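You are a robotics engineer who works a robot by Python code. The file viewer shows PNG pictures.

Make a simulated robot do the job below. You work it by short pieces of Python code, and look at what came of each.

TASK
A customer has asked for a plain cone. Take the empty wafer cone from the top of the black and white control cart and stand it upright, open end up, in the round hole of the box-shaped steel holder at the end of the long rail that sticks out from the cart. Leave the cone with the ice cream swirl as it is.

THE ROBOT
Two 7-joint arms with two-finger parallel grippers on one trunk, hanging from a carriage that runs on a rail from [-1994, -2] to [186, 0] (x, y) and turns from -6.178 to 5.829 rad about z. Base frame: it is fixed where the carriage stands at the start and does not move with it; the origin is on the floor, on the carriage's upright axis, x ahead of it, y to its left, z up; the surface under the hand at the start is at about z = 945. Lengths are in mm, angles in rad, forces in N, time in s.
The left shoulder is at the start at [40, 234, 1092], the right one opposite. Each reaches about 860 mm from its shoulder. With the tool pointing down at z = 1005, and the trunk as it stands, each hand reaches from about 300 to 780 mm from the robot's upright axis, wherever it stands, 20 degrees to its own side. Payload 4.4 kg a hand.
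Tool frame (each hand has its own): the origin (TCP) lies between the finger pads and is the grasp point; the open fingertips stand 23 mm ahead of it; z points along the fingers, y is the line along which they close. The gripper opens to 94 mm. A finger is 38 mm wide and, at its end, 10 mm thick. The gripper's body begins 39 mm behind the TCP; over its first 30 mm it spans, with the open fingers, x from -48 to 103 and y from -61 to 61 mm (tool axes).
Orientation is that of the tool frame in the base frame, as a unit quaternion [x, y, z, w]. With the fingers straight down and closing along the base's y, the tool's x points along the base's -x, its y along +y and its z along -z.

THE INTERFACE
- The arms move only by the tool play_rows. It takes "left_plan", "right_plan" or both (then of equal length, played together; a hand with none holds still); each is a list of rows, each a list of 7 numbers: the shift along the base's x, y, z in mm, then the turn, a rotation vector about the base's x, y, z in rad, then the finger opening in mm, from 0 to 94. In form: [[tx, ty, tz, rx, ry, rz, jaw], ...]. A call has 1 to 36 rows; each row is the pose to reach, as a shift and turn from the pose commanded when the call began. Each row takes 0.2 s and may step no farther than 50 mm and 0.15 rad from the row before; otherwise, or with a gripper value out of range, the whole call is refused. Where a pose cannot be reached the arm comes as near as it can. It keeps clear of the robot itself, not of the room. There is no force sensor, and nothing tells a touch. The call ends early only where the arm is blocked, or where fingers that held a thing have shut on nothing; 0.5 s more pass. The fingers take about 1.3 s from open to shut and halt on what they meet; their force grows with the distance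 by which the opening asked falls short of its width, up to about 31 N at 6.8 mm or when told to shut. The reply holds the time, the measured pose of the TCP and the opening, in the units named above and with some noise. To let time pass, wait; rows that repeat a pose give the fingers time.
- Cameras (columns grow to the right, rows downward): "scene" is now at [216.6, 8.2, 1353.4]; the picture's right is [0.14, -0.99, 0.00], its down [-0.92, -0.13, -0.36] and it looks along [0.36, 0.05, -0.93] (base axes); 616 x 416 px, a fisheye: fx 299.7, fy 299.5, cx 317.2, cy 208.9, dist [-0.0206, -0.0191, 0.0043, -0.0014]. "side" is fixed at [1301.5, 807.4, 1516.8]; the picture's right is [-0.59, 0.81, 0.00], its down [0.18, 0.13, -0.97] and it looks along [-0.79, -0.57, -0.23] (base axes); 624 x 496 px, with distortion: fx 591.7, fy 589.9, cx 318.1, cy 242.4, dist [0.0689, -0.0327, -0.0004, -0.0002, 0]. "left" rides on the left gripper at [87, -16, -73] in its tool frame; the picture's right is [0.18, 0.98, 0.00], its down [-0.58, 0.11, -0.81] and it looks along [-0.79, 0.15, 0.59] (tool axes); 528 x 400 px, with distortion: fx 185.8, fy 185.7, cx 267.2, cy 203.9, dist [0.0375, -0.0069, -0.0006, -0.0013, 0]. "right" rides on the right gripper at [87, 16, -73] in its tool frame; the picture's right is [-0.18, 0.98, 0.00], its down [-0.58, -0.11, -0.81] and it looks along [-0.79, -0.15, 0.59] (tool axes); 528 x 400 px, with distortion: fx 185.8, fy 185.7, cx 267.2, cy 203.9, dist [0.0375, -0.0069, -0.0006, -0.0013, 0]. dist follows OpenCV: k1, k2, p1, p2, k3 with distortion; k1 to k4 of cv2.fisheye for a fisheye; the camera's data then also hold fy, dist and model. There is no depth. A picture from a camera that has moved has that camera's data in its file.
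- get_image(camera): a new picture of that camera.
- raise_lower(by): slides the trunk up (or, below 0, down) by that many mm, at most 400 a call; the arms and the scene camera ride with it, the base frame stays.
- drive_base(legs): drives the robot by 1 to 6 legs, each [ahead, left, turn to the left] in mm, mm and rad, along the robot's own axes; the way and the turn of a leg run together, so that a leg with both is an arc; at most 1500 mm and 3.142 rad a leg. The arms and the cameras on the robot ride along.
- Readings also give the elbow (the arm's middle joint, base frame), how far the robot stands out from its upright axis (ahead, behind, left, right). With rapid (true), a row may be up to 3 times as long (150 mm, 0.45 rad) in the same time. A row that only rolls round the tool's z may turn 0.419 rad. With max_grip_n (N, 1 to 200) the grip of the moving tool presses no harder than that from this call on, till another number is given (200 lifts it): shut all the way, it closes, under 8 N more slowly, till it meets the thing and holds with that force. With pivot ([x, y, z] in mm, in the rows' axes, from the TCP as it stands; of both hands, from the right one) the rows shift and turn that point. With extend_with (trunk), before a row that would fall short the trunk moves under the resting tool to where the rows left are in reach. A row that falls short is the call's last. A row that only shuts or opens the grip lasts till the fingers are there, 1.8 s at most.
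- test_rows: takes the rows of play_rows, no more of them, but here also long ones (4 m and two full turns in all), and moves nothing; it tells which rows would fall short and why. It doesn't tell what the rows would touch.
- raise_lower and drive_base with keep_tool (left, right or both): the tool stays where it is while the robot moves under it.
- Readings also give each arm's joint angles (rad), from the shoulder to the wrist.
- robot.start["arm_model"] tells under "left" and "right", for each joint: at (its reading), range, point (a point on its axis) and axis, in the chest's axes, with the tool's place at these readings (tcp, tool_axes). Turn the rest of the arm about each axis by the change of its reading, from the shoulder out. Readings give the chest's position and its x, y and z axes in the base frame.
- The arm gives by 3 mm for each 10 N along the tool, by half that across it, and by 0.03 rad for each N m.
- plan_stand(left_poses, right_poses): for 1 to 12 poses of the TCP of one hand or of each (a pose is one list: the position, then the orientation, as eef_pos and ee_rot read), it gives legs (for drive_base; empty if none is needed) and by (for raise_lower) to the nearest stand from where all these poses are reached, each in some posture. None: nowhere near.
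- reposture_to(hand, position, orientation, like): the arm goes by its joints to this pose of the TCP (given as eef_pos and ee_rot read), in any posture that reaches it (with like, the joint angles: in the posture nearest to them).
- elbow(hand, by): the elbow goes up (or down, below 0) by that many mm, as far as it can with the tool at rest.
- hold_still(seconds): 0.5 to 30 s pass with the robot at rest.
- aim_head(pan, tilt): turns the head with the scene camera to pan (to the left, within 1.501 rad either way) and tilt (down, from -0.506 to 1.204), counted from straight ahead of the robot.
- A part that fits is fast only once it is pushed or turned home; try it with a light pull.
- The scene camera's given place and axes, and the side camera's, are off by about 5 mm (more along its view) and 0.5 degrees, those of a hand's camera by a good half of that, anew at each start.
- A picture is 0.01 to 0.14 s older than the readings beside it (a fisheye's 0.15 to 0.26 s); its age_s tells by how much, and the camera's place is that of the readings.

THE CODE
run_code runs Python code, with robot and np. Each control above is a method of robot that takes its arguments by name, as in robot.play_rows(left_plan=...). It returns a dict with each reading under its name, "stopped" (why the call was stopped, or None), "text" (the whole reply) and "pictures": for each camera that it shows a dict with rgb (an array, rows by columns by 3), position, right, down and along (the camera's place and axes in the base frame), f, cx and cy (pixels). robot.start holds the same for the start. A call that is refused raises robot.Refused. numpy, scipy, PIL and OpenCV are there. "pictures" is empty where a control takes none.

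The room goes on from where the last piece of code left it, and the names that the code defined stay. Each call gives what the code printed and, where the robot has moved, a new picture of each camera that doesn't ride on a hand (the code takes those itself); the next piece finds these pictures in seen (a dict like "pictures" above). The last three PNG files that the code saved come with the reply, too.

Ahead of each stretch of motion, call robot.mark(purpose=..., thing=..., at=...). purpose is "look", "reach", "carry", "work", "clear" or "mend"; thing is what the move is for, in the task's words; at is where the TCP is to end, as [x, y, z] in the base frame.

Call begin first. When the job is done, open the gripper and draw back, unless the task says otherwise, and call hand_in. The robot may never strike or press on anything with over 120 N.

Request:
begin()

```text
The code runs in /workdir/runs/start0.
clock: 0.0
left_eef_pos: [448.1, -31.5, 1292.2]
left_ee_rot: [0.0, 1.0, 0.0, 0.0]
left_finger_gap: 94.4
left_joint angles: [2.145, 0.099, -1.316, 1.239, 2.059, -2.011, 1.328]
left_elbow: [349.5, 242.6, 1303.2]
right_eef_pos: [349.9, -381.4, 1300.1]
right_ee_rot: [0.0, 1.0, 0.0, 0.0]
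right_finger_gap: 94.2
right_joint angles: [0.03, 2.344, 0.454, 1.717, 2.436, -1.806, 0.433]
right_elbow: [60.3, -492.6, 1361.0]
trunk travel left (down, up): [-229.0, 541.0]
robot x, y, heading: [-0.2, -2.6, -0.002]
stands out: [496.0, 94.0, 318.0, 576.0]
chest position: [0.0, -0.5, 1091.1]
chest axes: [[1.0, 0.0, 0.0], [0.0, 1.0, 0.0], [0.0, 0.0, 1.0]]
head pan, tilt: [0.143, 1.201]
at 0 s; pictures: scene, side
```

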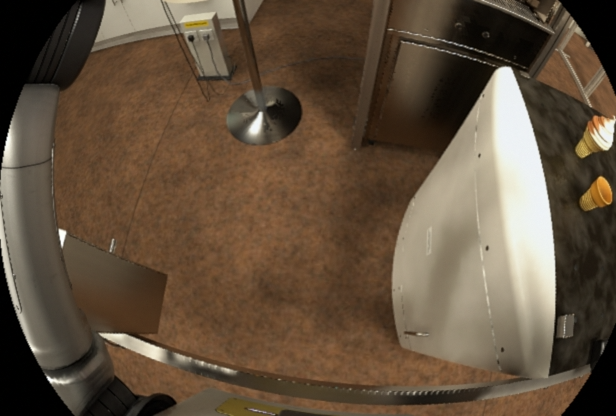

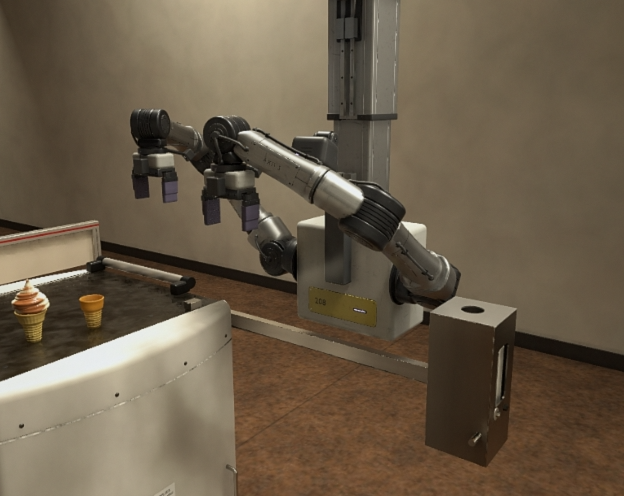

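```python
import cv2, json
from PIL import Image
st=robot.start
print(st.keys())
for k,v in st['pictures'].items():
    print(k,{a:b for a,b in v.items() if a!='rgb'})
print(st['arm_model'])
def save(p,name,s=2,box=None):
    im=Image.fromarray(p['rgb'] if isinstance(p,dict) else p)
    if box: im=im.crop(box)
    im=im.resize((im.width*s,im.height*s),Image.BICUBIC); im.save(name)
r=robot.get_image(camera='left'); print(r.keys()); L0=r['pictures']['left']
R0=robot.get_image(camera='right')['pictures']['right']
save(L0,'l.png');save(R0,'r.png');save(st['pictures']['side'],'side.png')
```

```text
dict_keys(['stopped', 'text', 'clock', 'left_eef_pos', 'left_ee_rot', 'left_finger_gap', 'left_joint angles', 'left_elbow', 'right_eef_pos', 'right_ee_rot', 'right_finger_gap', 'right_joint angles', 'right_elbow', 'trunk travel left (down, up)', 'robot x, y, heading', 'stands out', 'chest position', 'chest axes', 'head pan, tilt', 'pictures', 'arm_model'])
scene {'position': array([ 216.6,    8.2, 1353.4]), 'right': array([ 0.1434, -0.9897,  0.    ]), 'down': array([-0.9224, -0.1337, -0.3624]), 'along': array([ 0.3586,  0.052 , -0.932 ]), 'f': 299.7, 'cx': 317.2, 'cy': 208.9, 'fy': 299.5, 'dist': array([-0.0206, -0.0191,  0.0043, -0.0014]), 'model': 'fisheye', 'age_s': 0.191}
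right {'position': array([ 264.6, -365.8, 1374.1]), 'right': array([0.1837, 0.983 , 0.0011]), 'down': array([ 0.5817, -0.1097,  0.806 ]), 'along': array([ 0.7924, -0.1474, -0.592 ]), 'f': 185.8, 'cx': 267.2, 'cy': 203.9, 'fy': 185.7, 'dist': array([ 0.0375, -0.0069, -0.0006, -0.0013,  0.    ]), 'model': 'radial', 'age_s': 0.049}
left {'position': array([ 357.9,  -49.6, 1364.8]), 'right': array([-0.186 ,  0.9826,  0.001 ]), 'down': array([0.5813, 0.1092, 0.8062]), 'along': array([ 0.7921,  0.1506, -0.5916]), 'f': 185.8, 'cx': 267.2, 'cy': 203.9, 'fy': 185.7, 'dist': array([ 0.0375, -0.0069, -0.0006, -0.0013,  0.    ]), 'model': 'radial', 'age_s': 0.044}
side {'position': array([1301.5,  807.4, 1516.8]), 'right': array([-0.588 ,  0.8089,  0.    ]), 'down': array([ 0.1847,  0.1342, -0.9736]), 'along': array([-0.7875, -0.5725, -0.2283]), 'f': 591.7, 'cx': 318.1, 'cy': 242.4, 'fy': 589.9, 'dist': array([ 0.0689, -0.0327, -0.0004, -0.0002,  0.    ]), 'model': 'radial', 'age_s': 0.067}
{'left': {'at': [2.14484, 0.09966, -1.31633, 1.23918, 2.05966, -2.0101, 1.3275], 'range': [[-1.15192, 2.96706], [-0.40143, 2.56563], [-2.56563, 2.56563], [0.03491, 2.51327], [-2.86234, 2.86234], [-2.00713, 2.00713], [-3.00197, 3.00197]], 'point': [[40.0, 161.4, 0.0], [40.0, 234.3, 0.0], [133.9, 245.5, 60.7], [351.2, 241.5, 210.6], [399.3, 162.8, 268.2], [447.8, -31.6, 362.3], [447.8, -31.6, 307.3]], 'axis': [[0.0, -1.0, 0.0], [-0.543, 0.0, 0.8397], [-0.8356, -0.0995, -0.5403], [0.5466, -0.2504, -0.7991], [-0.2192, 0.8782, -0.4251], [-0.9702, -0.2422, -0.0001], [0.0, -0.0002, 1.0]], 'slides': [False, False, False, False, False, False, False], 'tcp': [447.8, -31.6, 200.3], 'tool_axes': [[-1.0, -0.0013, 0.0], [-0.0013, 1.0, 0.0002], [0.0, 0.0002, -1.0]]}, 'right': {'at': [0.03019, 2.34398, 0.45309,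 1.71828, 2.43683, -1.80711, 0.43232], 'range': [[-1.15192, 2.96706], [-0.40143, 2.56563], [-2.56563, 2.56563], [0.03491, 2.51327], [-2.86234, 2.86234], [-2.00713, 2.00713], [-3.00197, 3.00197]], 'point': [[40.0, -161.4, 0.0], [40.0, -234.4, 0.0], [37.6, -314.8, 78.4], [59.9, -492.8, 272.1], [155.3, -471.1, 319.6], [350.6, -380.9, 371.4], [350.6, -380.9, 316.4]], 'axis': [[0.0, -1.0, 0.0], [-0.9995, 0.0, -0.0302], [-0.0211, -0.7157, 0.698], [-0.457, 0.6279, 0.63], [0.8827, 0.4075, 0.2341], [0.4192, -0.9079, -0.0002], [0.0, 0.0002, -1.0]], 'slides': [False, False, False, False, False, False, False], 'tcp': [350.6, -380.9, 209.4], 'tool_axes': [[-1.0, -0.0004, 0.0], [-0.0004, 1.0, 0.0002], [0.0, 0.0002, -1.0]]}}
dict_keys(['stopped', 'text', 'taken', 'pictures'])
at 0 s; pictures: l.png, r.png, side.png
```

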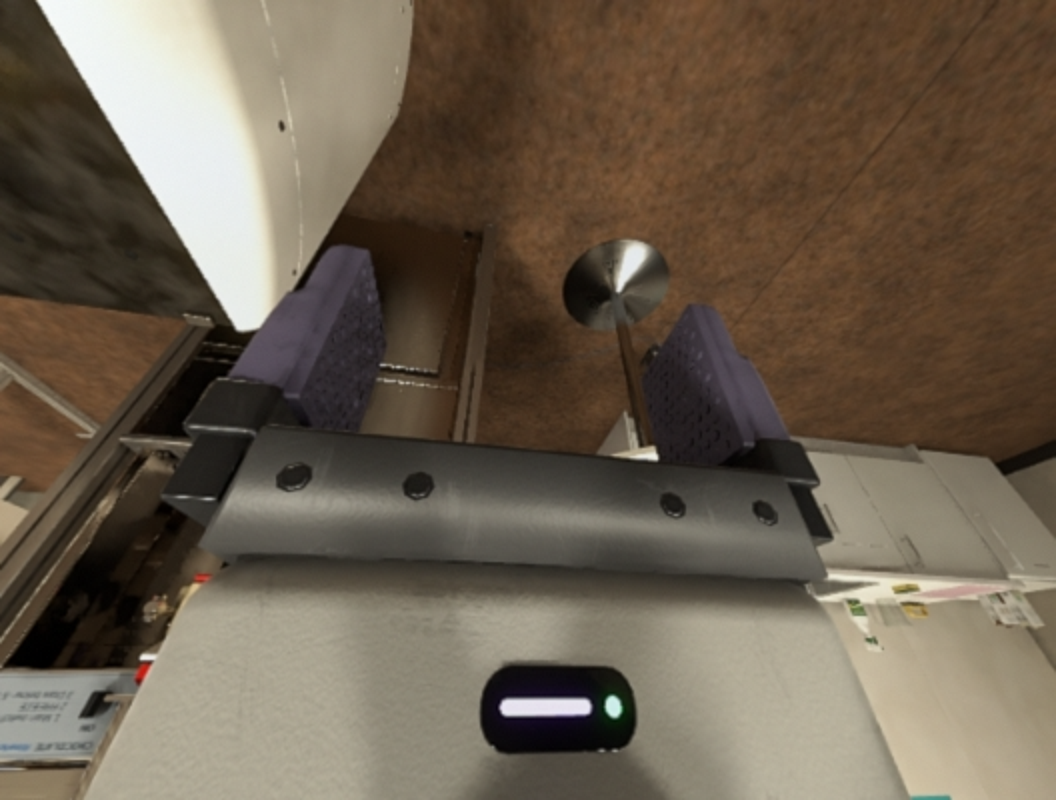

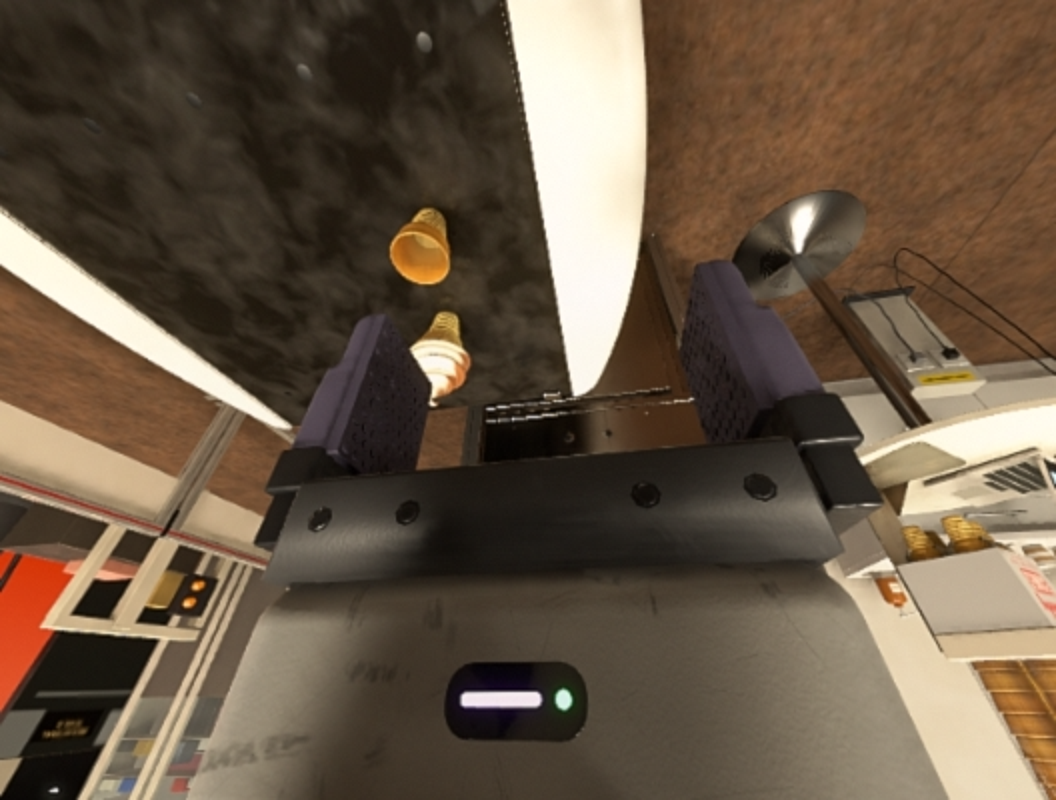

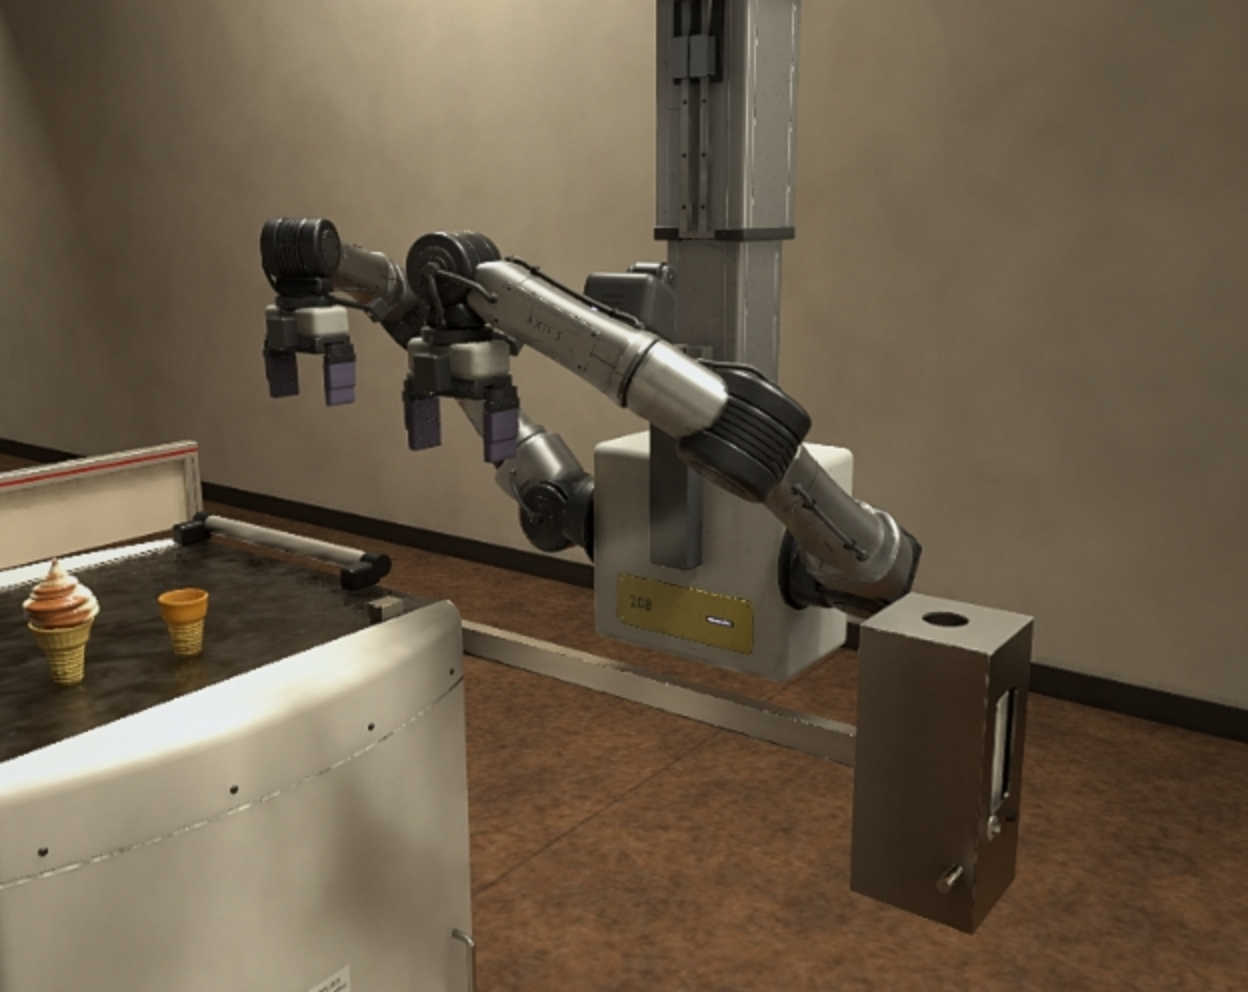

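```python
from scipy.spatial.transform import Rotation as Rot
from scipy.optimize import least_squares
def Kof(p): return np.array([[p['f'],0,p['cx']],[0,p.get('fy',p['f']),p['cy']],[0,0,1.]])
def Rof(p): return np.array([p['right'],p['down'],p['along']])
def ray(p,u,v):
    pt=np.array([[[u,v]]],float)
    if p['model']=='fisheye': n=cv2.fisheye.undistortPoints(pt,Kof(p),np.array(p['dist']))
    else: n=cv2.undistortPointsIter(pt,Kof(p),np.array(p['dist']),None,None,(3,100,1e-9))
    d=Rof(p).T@np.array([n[0,0,0],n[0,0,1],1.]); return d/np.linalg.norm(d)
def proj(p,P):
    P=np.atleast_2d(np.array(P,float)); c=((P-p['position'])@Rof(p).T).reshape(-1,1,3)
    if p['model']=='fisheye': o,_=cv2.fisheye.projectPoints(c,np.zeros(3),np.zeros(3),Kof(p),np.array(p['dist']))
    else: o,_=cv2.projectPoints(c,np.zeros(3),np.zeros(3),Kof(p),np.array(p['dist']))
    return o.reshape(-1,2)
def tri(obs):
    A=np.zeros((3,3));b=np.zeros(3)
    for p,u,v in obs:
        d=ray(p,u,v);M=np.eye(3)-np.outer(d,d);A+=M;b+=M@p['position']
    X=np.linalg.solve(A,b)
    return X,[np.round(proj(p,X)[0]-[u,v],1) for p,u,v in obs]
def onz(p,u,v,z):
    d=ray(p,u,v);return p['position']+d*(z-p['position'][2])/d[2]
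def crop(p,box,s=8,name=None,pts=None,gain=1):
    a=p['rgb'][box[1]:box[3],box[0]:box[2]]
    if gain!=1: a=(255*(a/255.)**(1/gain)).astype(np.uint8)
    a=cv2.resize(a,None,fx=s,fy=s,interpolation=cv2.INTER_CUBIC).copy()
    for x in range((box[0]+9)//10*10,box[2],10):
        X=int((x-box[0]+.5)*s);cv2.line(a,(X,0),(X,8),(0,255,255),1);cv2.putText(a,str(x),(X-12,20),0,.38,(0,255,255),1)
    for y in range((box[1]+9)//10*10,box[3],10):
        Y=int((y-box[1]+.5)*s);cv2.line(a,(0,Y),(8,Y),(0,255,255),1);cv2.putText(a,str(y),(10,Y+4),0,.38,(0,255,255),1)
    if pts is not None:
        for u,v in pts: cv2.circle(a,(int(round((u-box[0]+.5)*s)),int(round((v-box[1]+.5)*s))),1,(0,255,0),-1)
    if name: Image.fromarray(a).save(name)
    return a
S0=st['pictures']['scene'];D0=st['pictures']['side']
crop(D0,(0,265,120,355),8,'a.png');crop(S0,(550,100,616,225),8,'b.png');crop(R0,(175,90,255,210),8,'c.png')
```

```text
at 0 s; pictures: a.png, b.png, c.png
```

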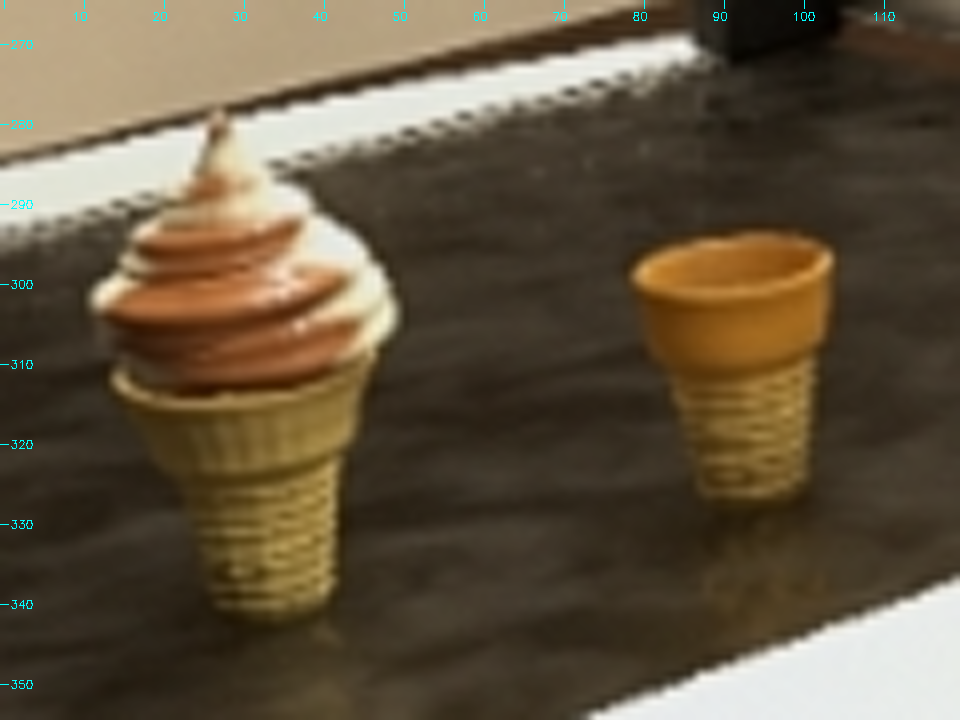

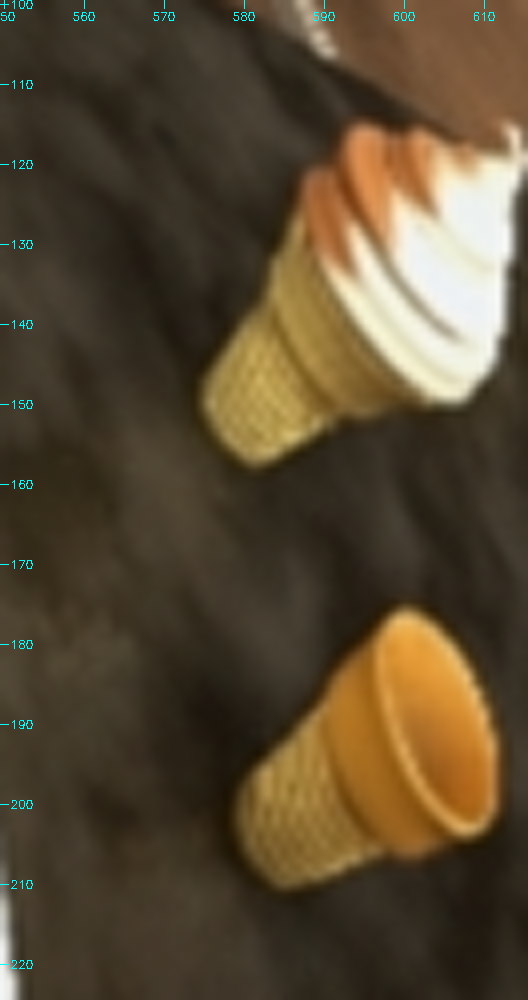

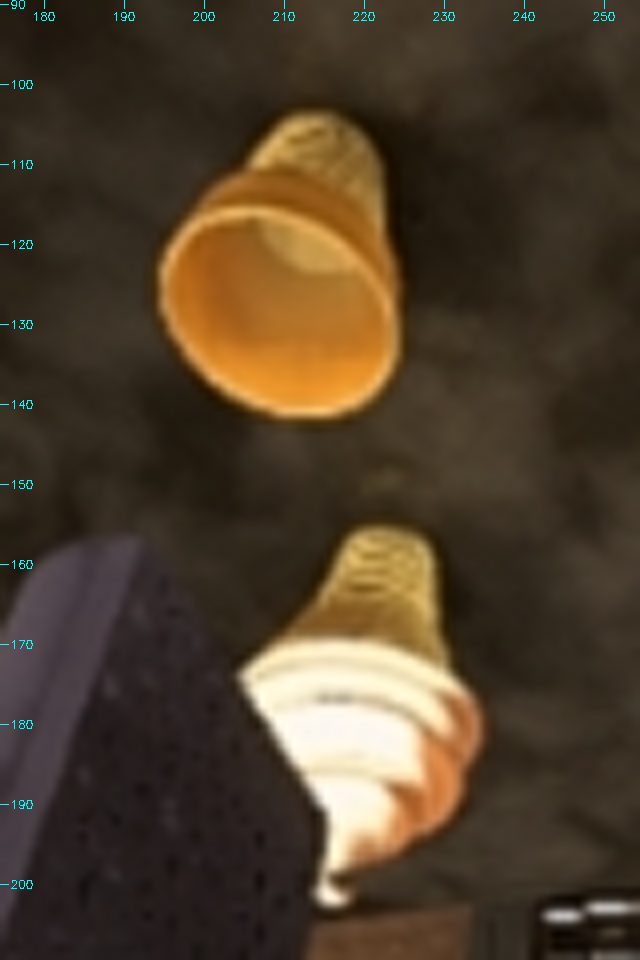

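```python
crop(D0,(415,285,530,375),8,'a.png');crop(S0,(45,215,185,350),7,'b.png',gain=1.4);crop(D0,(405,285,535,475),5,'c.png',gain=1.6)
```

```text
at 0 s; pictures: a.png, b.png, c.png
```

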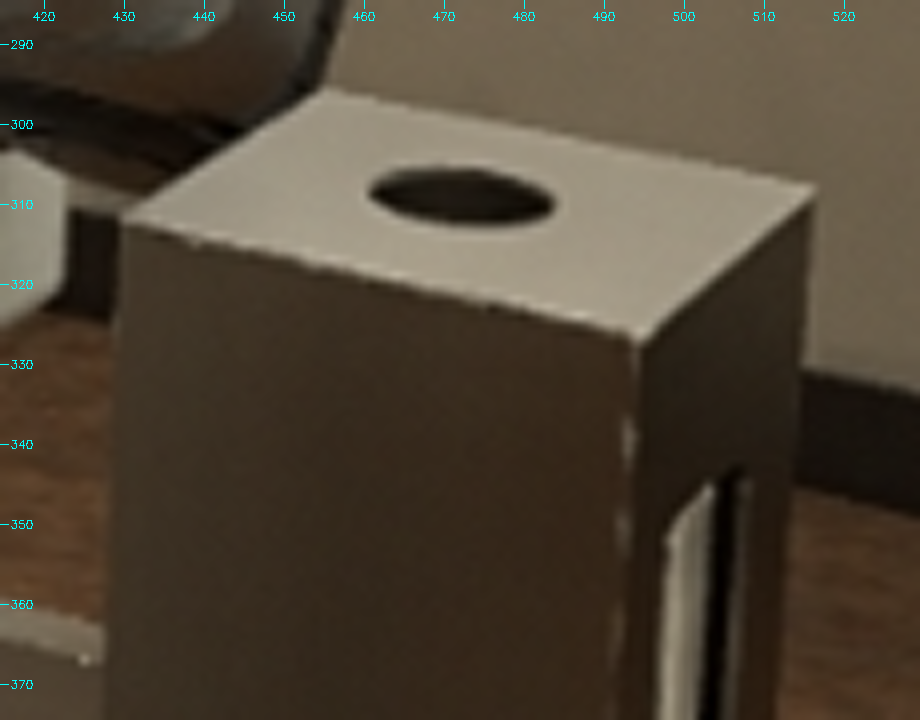

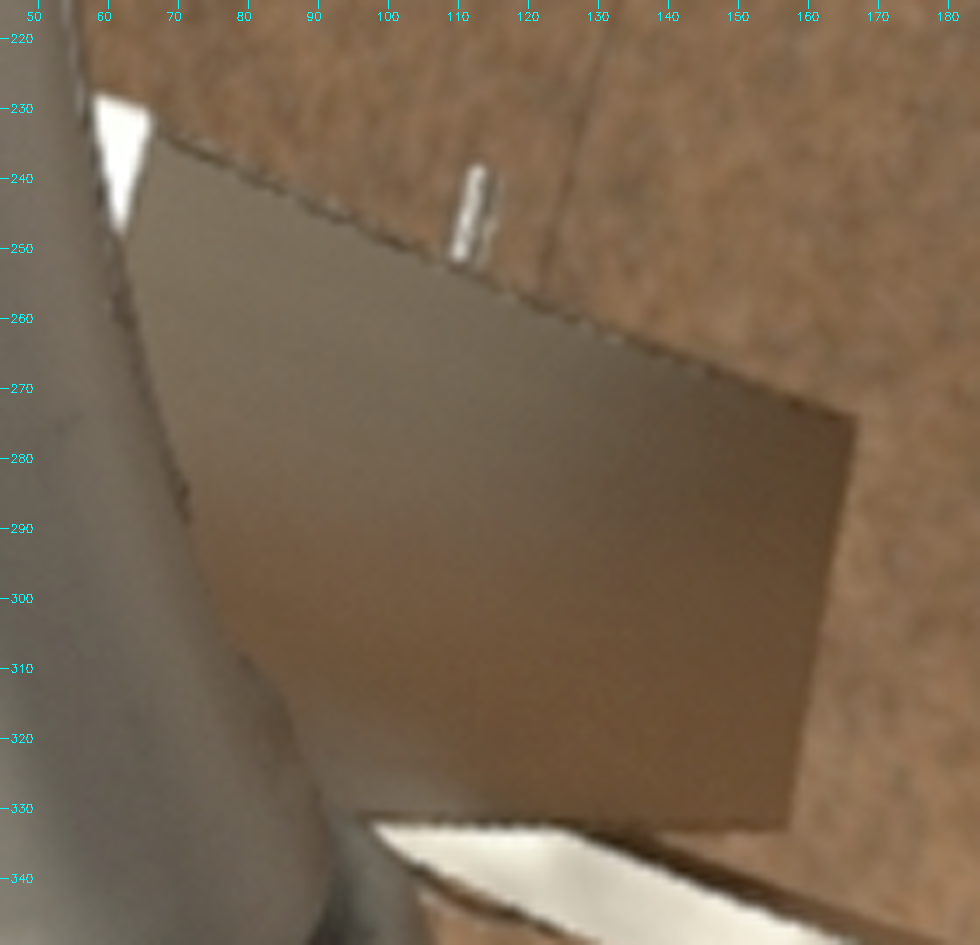

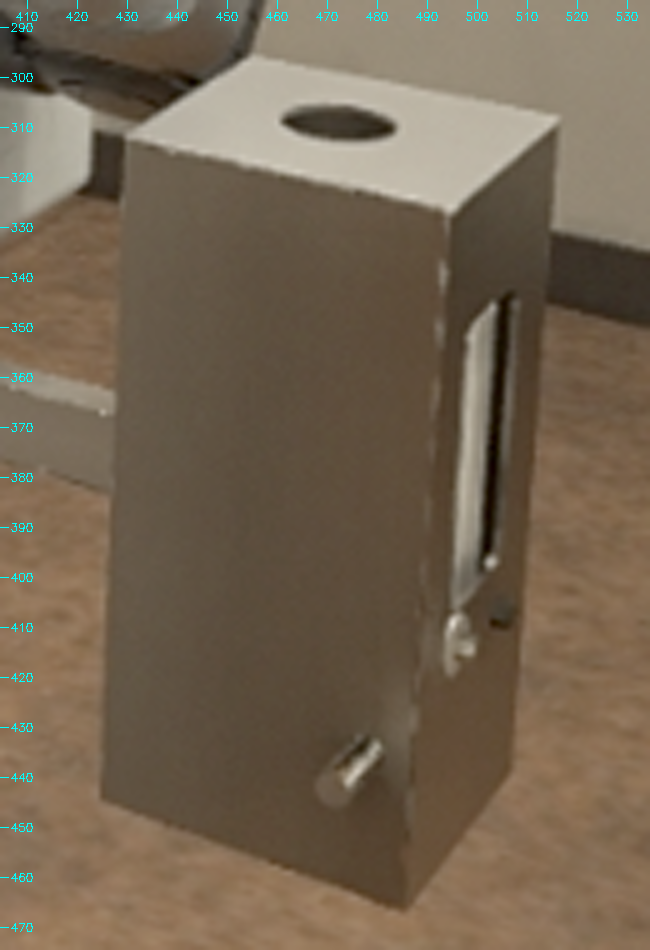

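```python
np.set_printoptions(suppress=True,precision=2,linewidth=150)
print('rim',tri([(D0,91.3,297.8),(S0,604,189.8),(R0,209.5,128.4)]))
print('rim',tri([(D0,91.3,297.8),(R0,209.5,128.4)]))
print('rim',tri([(S0,604,189.8),(R0,209.5,128.4)]))
print('base',tri([(D0,93.5,325.3),(S0,584,203),(R0,214,110)]))
print('swirl tip',tri([(D0,27,279),(S0,613.5,115.5),(R0,216,202)]))
A=tri([(D0,430,311.5),(S0,66.3,231)]);print('corner',A)
print('corner low',tri([(D0,424.7,444.5),(S0,167,274.5)]))
z=A[0][2]
for uv in [(430,311.5),(455,295.5),(516.5,308),(494.5,327),(472.3,309),(460.5,308.3),(484,310)]: print(uv,onz(D0,*uv,z))
```

```text
rim (array([ 460.03, -522.09, 1026.15]), [array([0.9, 0.4]), array([-0.2,  1.2]), array([-0.1,  2.4])])
rim (array([ 458.86, -522.9 , 1024.88]), [array([1.2, 0.7]), array([-0.6,  1.5])])
rim (array([ 457.29, -518.56, 1028.68]), [array([0. , 1.6]), array([0.7, 1.6])])
base (array([ 460.54, -524.5 ,  952.54]), [array([ 0.3, -0.4]), array([-0.7,  1.9]), array([0.2, 2.4])])
swirl tip (array([ 601.11, -554.69, 1105.98]), [array([0.4, 0.2]), array([-0.3,  1.7]), array([0.1, 2. ])])
corner (array([ 241.39,  317.54, 1102.23]), [array([-0.5,  0.4]), array([-0.9,  0.2])])
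corner low (array([243.54, 319.15, 803.74]), [array([-0.3,  0.1]), array([-0.3,  0.1])])
(430, 311.5) [ 238.69  317.3  1102.23]
(455, 295.5) [ 110.86  316.1  1102.23]
(516.5, 308) [ 112.84  451.18 1102.23]
(494.5, 327) [ 245.03  452.9  1102.23]
(472.3, 309) [ 173.02  380.58 1102.23]
(460.5, 308.3) [ 183.39  359.4  1102.23]
(484, 310) [ 164.61  402.08 1102.23]
at 0 s; pictures: none, as the robot has not moved
```

```python
def circ(c,r,n=40):
    t=np.linspace(0,2*np.pi,n,endpoint=False);return np.array(c)+np.c_[r*np.cos(t),r*np.sin(t),0*t]
C=np.array([459.5,-522,1026.])
# side profile: intersect rays with vertical plane through the axis facing camera
def prof(p,C,pairs):
    n=C-p['position'];n[2]=0;n/=np.linalg.norm(n);t=np.array([-n[1],n[0],0])
    for a,b in pairs:
        o=[]
        for uv in (a,b):
            d=ray(p,*uv);X=p['position']+d*((C-p['position'])@n)/(d@n);o.append(((X-C)@t,X[2]))
        print(np.round(o,1).tolist(),'dia',round(abs(o[0][0]-o[1][0]),1))
prof(D0,C,[((78.6,299),(103.8,296.7)),((80,303),(103.3,301)),((81.3,308),(102.8,306)),((83.3,311.5),(101.6,309.5)),((86.5,326),(100.6,324.3))])
def overlay(p,C,rings,box,name,s=8,**k):
    pts=np.vstack([proj(p,circ(C+[0,0,dz],r)) for dz,r in rings]);crop(p,box,s,name,pts,**k)
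rings=[(0,30.5),(-24,26),(-30,22),(-75,17)]
overlay(D0,onz(D0,91.3,297.8,1026),rings,(60,280,120,340),'a.png',14)
overlay(R0,onz(R0,209.5,128.4,1026),rings,(180,92,240,152),'b.png',14)
overlay(S0,onz(S0,604,189.8,1026),rings,(566,165,616,220),'c.png',14)
print(robot.test_rows(right_plan=[[110,-141,-200,0,0,0,94],[110,-141,-272,0,0,0,94]])['text'])
print(robot.plan_stand(right_poses=[[175,383,1135,0,1,0,0]]))
```

```text
[[32.4, 1027.9], [-27.2, 1026.5]] dia 59.6
[[30.0, 1016.8], [-25.1, 1015.0]] dia 55.2
[[28.1, 1003.1], [-22.9, 1001.6]] dia 51.0
[[24.2, 993.1], [-19.4, 992.5]] dia 43.6
[[19.8, 952.8], [-14.0, 952.5]] dia 33.8
every row is in reach
{'stopped': None, 'text': 'legs: [[0.0, 0.0, 0.524]]\nby: 200.0', 'legs': [[0.0, 0.0, 0.524]], 'by': 200.0, 'pictures': {}}
at 0 s; pictures: scene, side, a.png, b.png, c.png
```

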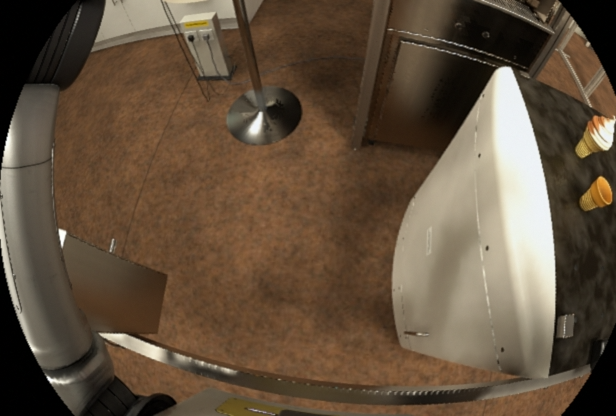

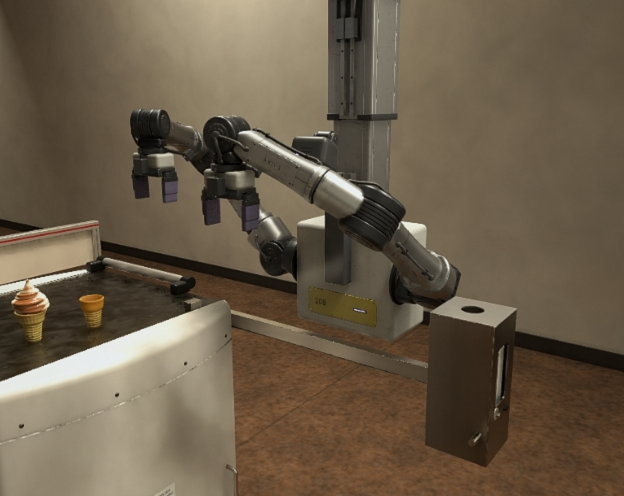

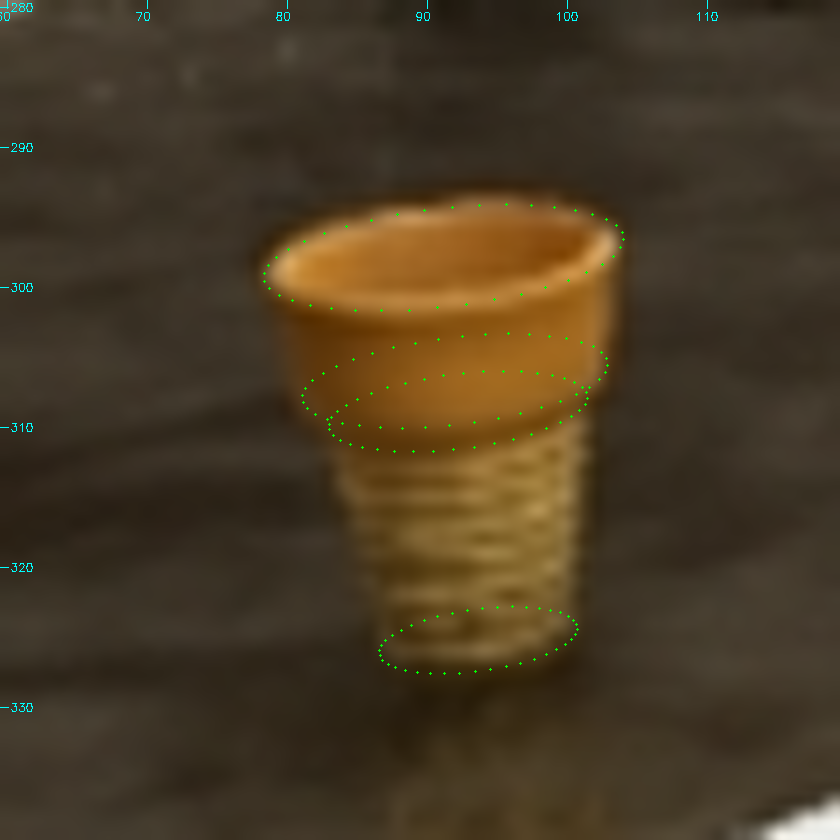

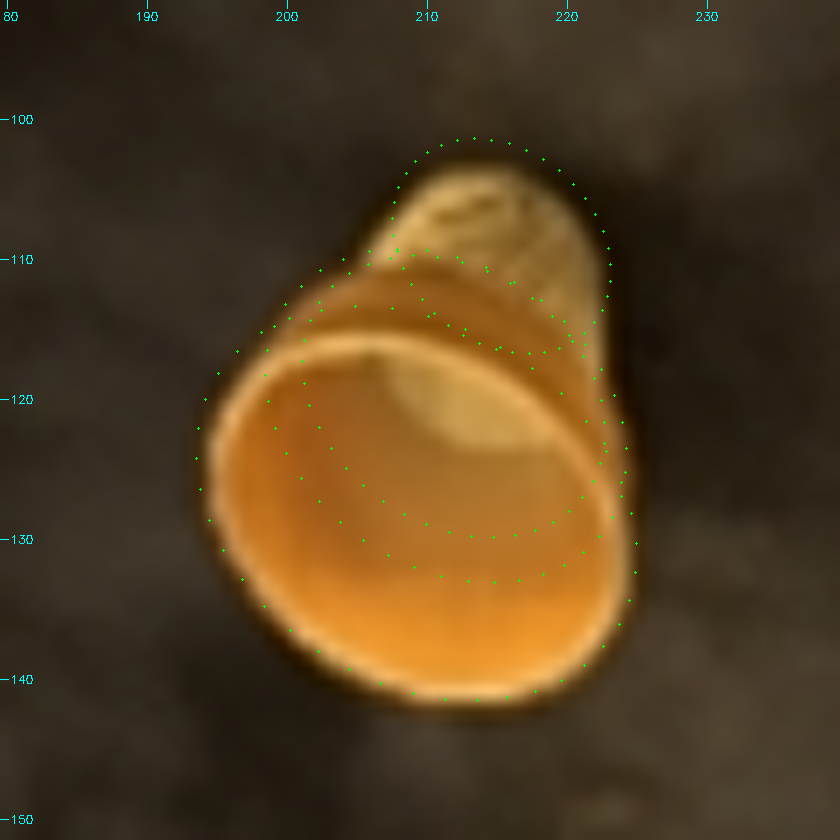

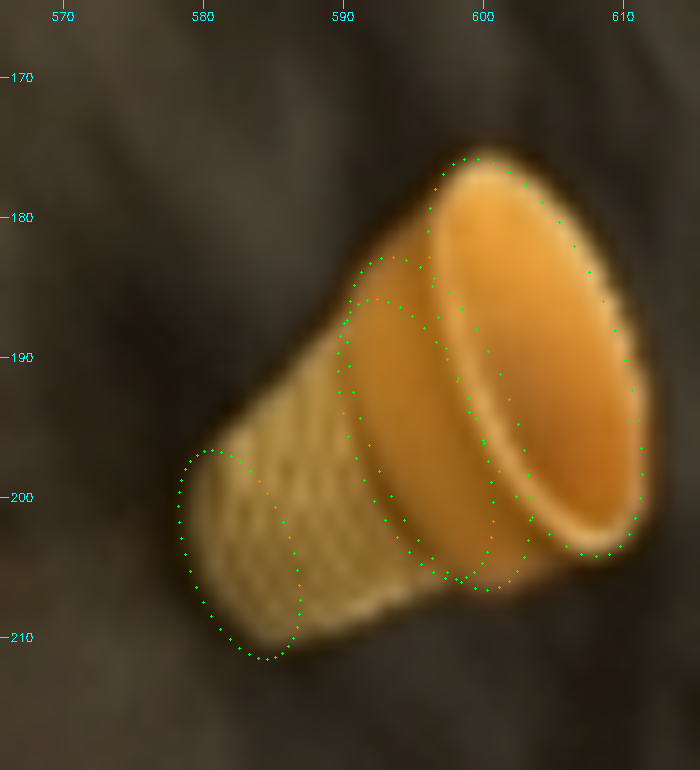

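```python
def ease(n):
    t=np.arange(1,n+1)/n;return 3*t**2-2*t**3
def line(d,jaw,n,rv=(0,0,0),ctrl=None,jaw0=None):
    d=np.array(d,float);rv=np.array(rv,float);c=d/2 if ctrl is None else np.array(ctrl,float)
    return [[*(2*s*(1-s)*c+s*s*d),*(s*rv),float(jaw if jaw0 is None else jaw0+(jaw-jaw0)*s)] for s in ease(n)]
def fl(rows): return [[float(x) for x in r] for r in rows]
P0=np.array([350.2,-381.2,1300.3])
T=np.array([459,-521,1085.])
robot.mark(purpose='reach',thing='empty wafer cone',at=[459,-521,1030])
d=T-P0
r=robot.play_rows(right_plan=fl(line(d,94,11,ctrl=[d[0]*.9,d[1]*.9,d[2]*.45])))
print(r['text'])
R1=robot.get_image(camera='right')['pictures']['right'];r1=r
save(R1,'r.png')
print({a:b for a,b in R1.items() if a!='rgb'})
```

```text
clock: 2.7
left_eef_pos: [448.0, -31.5, 1292.2]
left_ee_rot: [0.0, 1.0, 0.0, 0.0]
left_finger_gap: 94.4
left_joint angles: [2.145, 0.099, -1.316, 1.239, 2.059, -2.011, 1.328]
left_elbow: [349.5, 242.6, 1303.2]
right_eef_pos: [458.5, -520.0, 1085.3]
right_ee_rot: [0.0, 1.0, 0.0, 0.0]
right_finger_gap: 94.2
right_joint angles: [-0.344, 2.098, 0.297, 1.611, 2.063, -1.468, 0.185]
right_elbow: [134.4, -552.5, 1263.2]
right joints allow a turn about the tool's z of: [3.142, -3.142]
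trunk travel left (down, up): [-229.0, 541.0]
robot x, y, heading: [-0.2, -2.6, -0.002]
stands out: [507.0, 94.0, 318.0, 628.0]
chest position: [-0.1, -0.5, 1091.1]
chest axes: [[1.0, 0.0, -0.0001], [0.0, 1.0, 0.0], [0.0001, 0.0, 1.0]]
head pan, tilt: [0.143, 1.201]
{'position': array([ 372.1, -506.2, 1158.5]), 'right': array([0.18, 0.98, 0.  ]), 'down': array([ 0.58, -0.11,  0.81]), 'along': array([ 0.79, -0.15, -0.59]), 'f': 185.8, 'cx': 267.2, 'cy': 203.9, 'fy': 185.7, 'dist': array([ 0.04, -0.01, -0.  , -0.  ,  0.  ]), 'model': 'radial', 'age_s': 0.047}
at 3 s; pictures: scene, side, r.png
```

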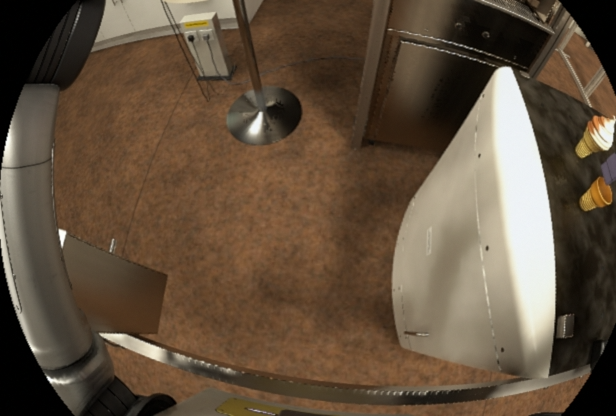

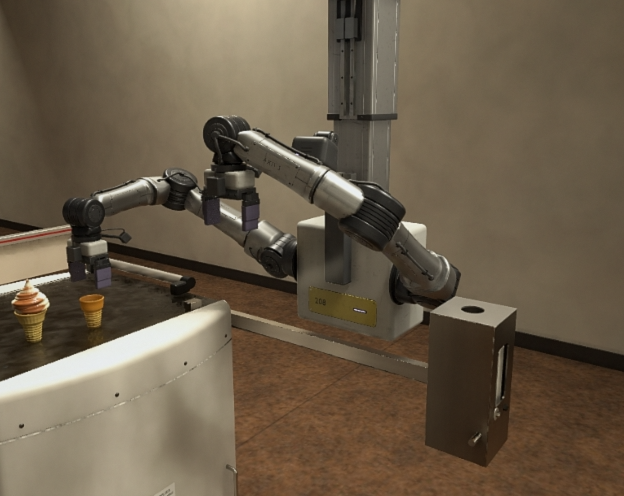

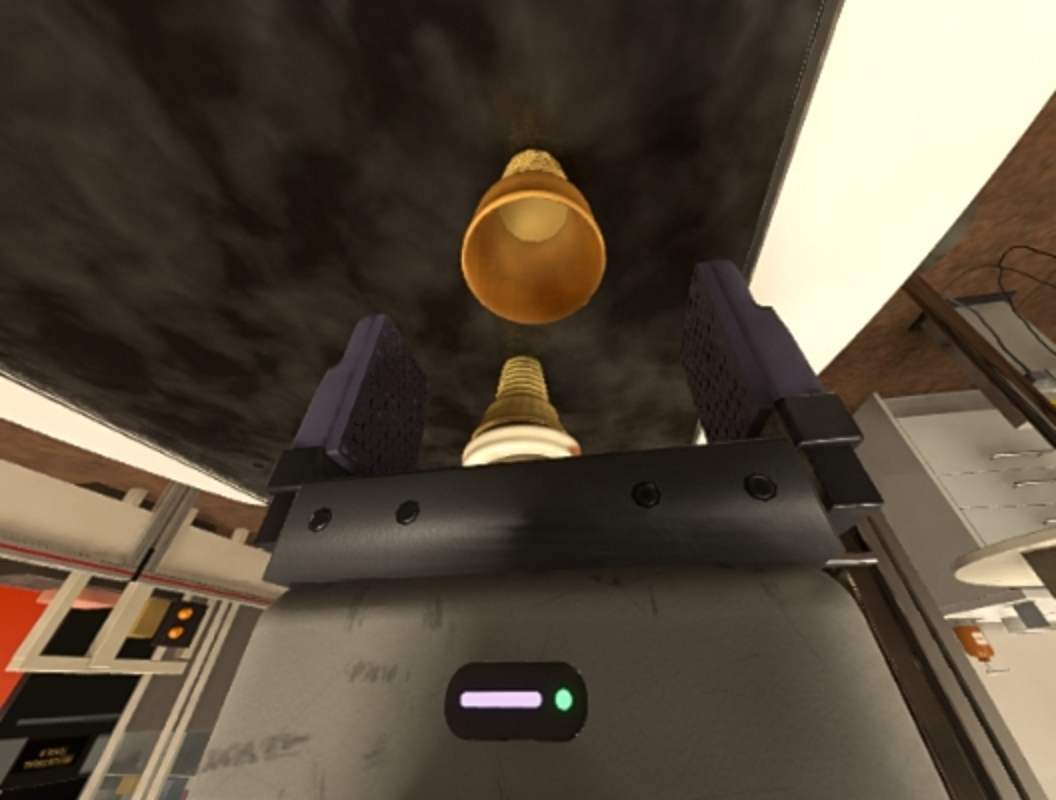

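```python
from scipy import ndimage as ndi
D1=seen['side'];S1=seen['scene']
def edge_pts(p,C,r,chan,sign=-1,w=4,n=72,thr=8):
    P=proj(p,circ(C,r,n));c=P.mean(0);out=[]
    img=chan(p['rgb'].astype(float))
    for i in range(n):
        t=P[(i+1)%n]-P[i-1];nn=np.array([t[1],-t[0]]);nn/=np.linalg.norm(nn)
        if nn@(P[i]-c)<0: nn=-nn
        s=np.arange(-w,w+.01,.1);q=P[i]+s[:,None]*nn
        v=ndi.map_coordinates(img,[q[:,1],q[:,0]],order=3);g=sign*np.gradient(v,s)
        j=g.argmax()
        if g[j]>thr and 0<j<len(s)-1: out.append(q[j])
    return np.array(out)
def fit_circle(views,x0,fixz=None,fixr=None):
    def f(x):
        z=x[2] if fixz is None else fixz; rr=x[3] if fixr is None else fixr
        res=[]
        for p,pts in views:
            X=np.array([onz(p,u,v,z) for u,v in pts]);res+=list(np.linalg.norm(X[:,:2]-x[:2],axis=1)-rr)
        return np.array(res)
    s=least_squares(f,x0,loss='soft_l1',f_scale=.5);return s.x,np.std(s.fun)
red=lambda a:a[...,0]*.5+a[...,1]*.5
c1=onz(R1,266.8,129,1026);print(c1)
e1=edge_pts(R1,c1,28.5,red);e0=edge_pts(R0,onz(R0,209.5,128.4,1026),29.5,red,w=2)
print(fit_circle([(R1,e1),(R0,e0)],[459,-521,1026,29]))
for z in (1020,1023,1026,1029): print(z,fit_circle([(R1,e1)],[459,-521,1026,29],fixz=z),fit_circle([(R0,e0)],[459,-521,1026,29],fixz=z), onz(D0,91.3,297.8,z))
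crop(R1,(215,65,320,175),8,'a.png',e1)
def toolpts(r,pts,h='right'): return np.array(r[h+'_eef_pos'])+Rot.from_quat(r[h+'_ee_rot']).apply(pts)
print(r1['right_ee_rot'])
tips=np.array([[x,y,23] for x in(-19,19) for y in(-57,-47,47,57)],float)
crop(R1,(130,110,420,260),4,'b.png',proj(R1,toolpts(r1,tips)),gain=1.5)
crop(D1,(55,230,135,335),9,'c.png',proj(D1,toolpts(r1,tips)),gain=1.5)
```

```text
[ 453.23 -521.58 1026.  ]
(array([ 460.42, -523.07, 1020.03,   29.8 ]), np.float64(1.5267069922249543))
1020 (array([ 459.24, -523.01, 1026.02,   30.71]), np.float64(1.4875077255980795)) (array([ 460.58, -522.96, 1026.  ,   29.64]), np.float64(0.7774037151969291)) [ 449.14 -543.28 1020.  ]
1023 (array([ 457.34, -522.64, 1026.  ,   30.04]), np.float64(1.454530994058278)) (array([ 458.92, -521.63, 1026.  ,   29.39]), np.float64(0.770753736644118)) [ 454.29 -535.12 1023.  ]
1026 (array([ 455.45, -522.28, 1026.  ,   29.38]), np.float64(1.4215339160401343)) (array([ 457.26, -520.3 , 1026.  ,   29.14]), np.float64(0.764103574354037)) [ 459.43 -526.97 1026.  ]
1029 (array([ 453.56, -521.92, 1026.15,   28.71]), np.float64(1.3885522157460668)) (array([ 455.6 , -518.96, 1026.6 ,   28.89]), np.float64(0.757456509166224)) [ 464.58 -518.81 1029.  ]
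[0.0, 1.0, 0.0, 0.0]
at 3 s; pictures: a.png, b.png, c.png
```

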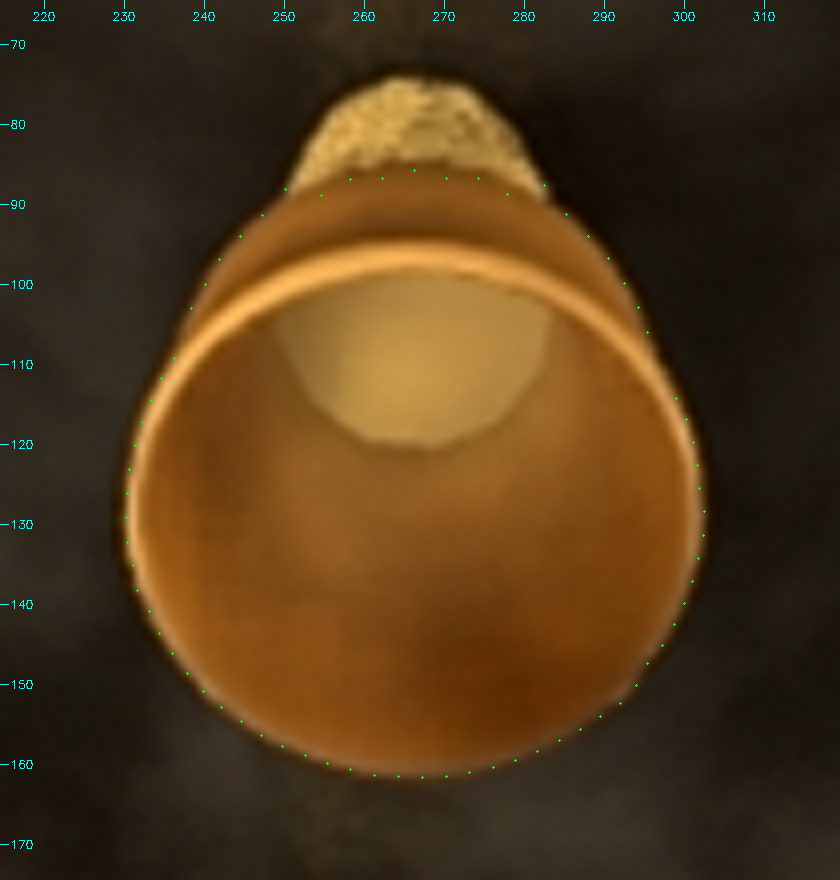

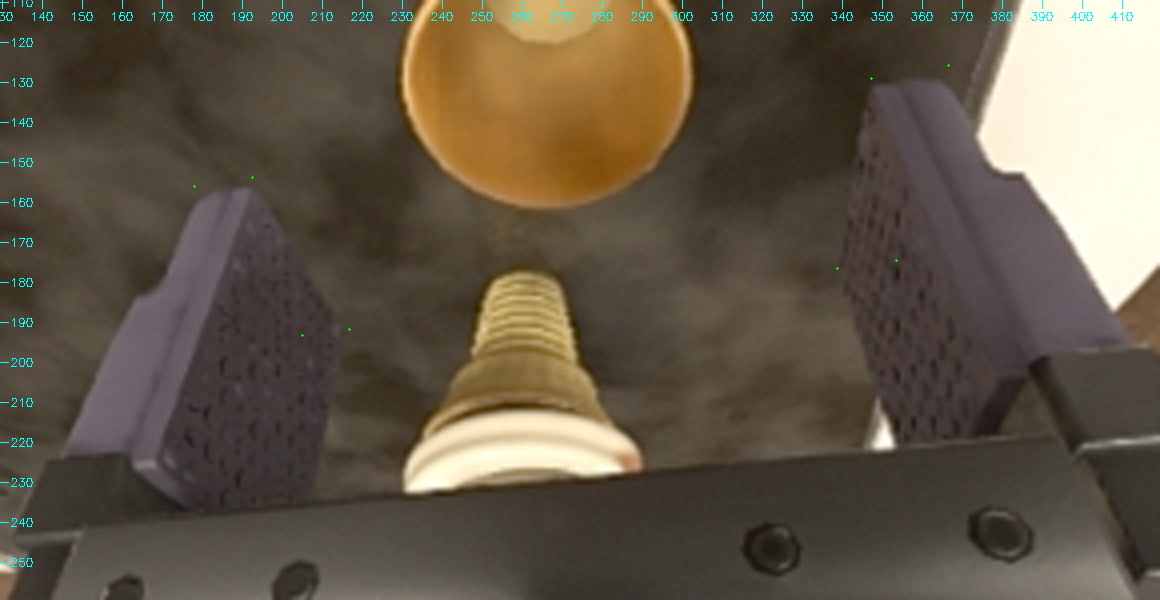

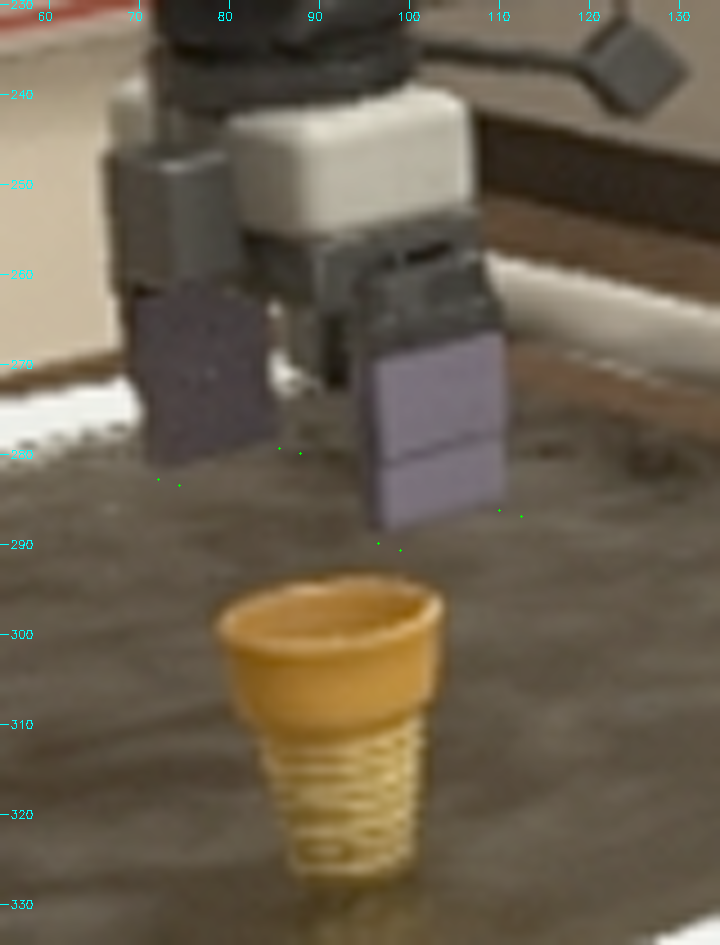

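```python
e1r=np.vstack([e1[e1[:,1]>113],[[266,94.5],[256,96],[246,100.3],[278,96],[288,100.7]]])
e0r=e0[(e0[:,1]>121+ (e0[:,0]-195)*.25)]
e0r=np.vstack([e0r,[[206,115.2],[213,116.6],[219,120.5]]])
print(fit_circle([(R1,e1r),(R0,e0r)],[459,-521,1026,29]))
for z in (1017,1020,1023): print(z,fit_circle([(R1,e1r)],[459,-521,1026,29],fixz=z),fit_circle([(R0,e0r)],[459,-521,1026,29],fixz=z), onz(D0,91.3+1.5,297.8+2,z))
x,_=fit_circle([(R1,e1r)],[459,-521,1026,29],fixz=1020)
overlay(R1,np.array([x[0],x[1],1020]),[(0,x[3]),(-22,25.5),(-75,15.5)],(215,65,320,175),'a.png',8)
```

```text
(array([ 461.15, -523.41, 1019.23,   29.76]), np.float64(0.3325027158610869))
1017 (array([ 462.84, -523.78, 1028.52,   30.23]), np.float64(0.22941808691413001)) (array([ 462.01, -524.21, 1026.01,   30.03]), np.float64(0.30689108920126423)) [ 451.41 -533.81 1017.  ]
1020 (array([ 460.91, -523.41, 1026.14,   29.59]), np.float64(0.22452457996383443)) (array([ 460.35, -522.88, 1026.  ,   29.78]), np.float64(0.3043078070275933)) [ 456.51 -525.76 1020.  ]
1023 (array([ 458.99, -523.04, 1026.  ,   28.95]), np.float64(0.2196316194032098)) (array([ 458.69, -521.55, 1026.  ,   29.53]), np.float64(0.30172562743142983)) [ 461.61 -517.7  1023.  ]
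at 3 s; pictures: a.png
```

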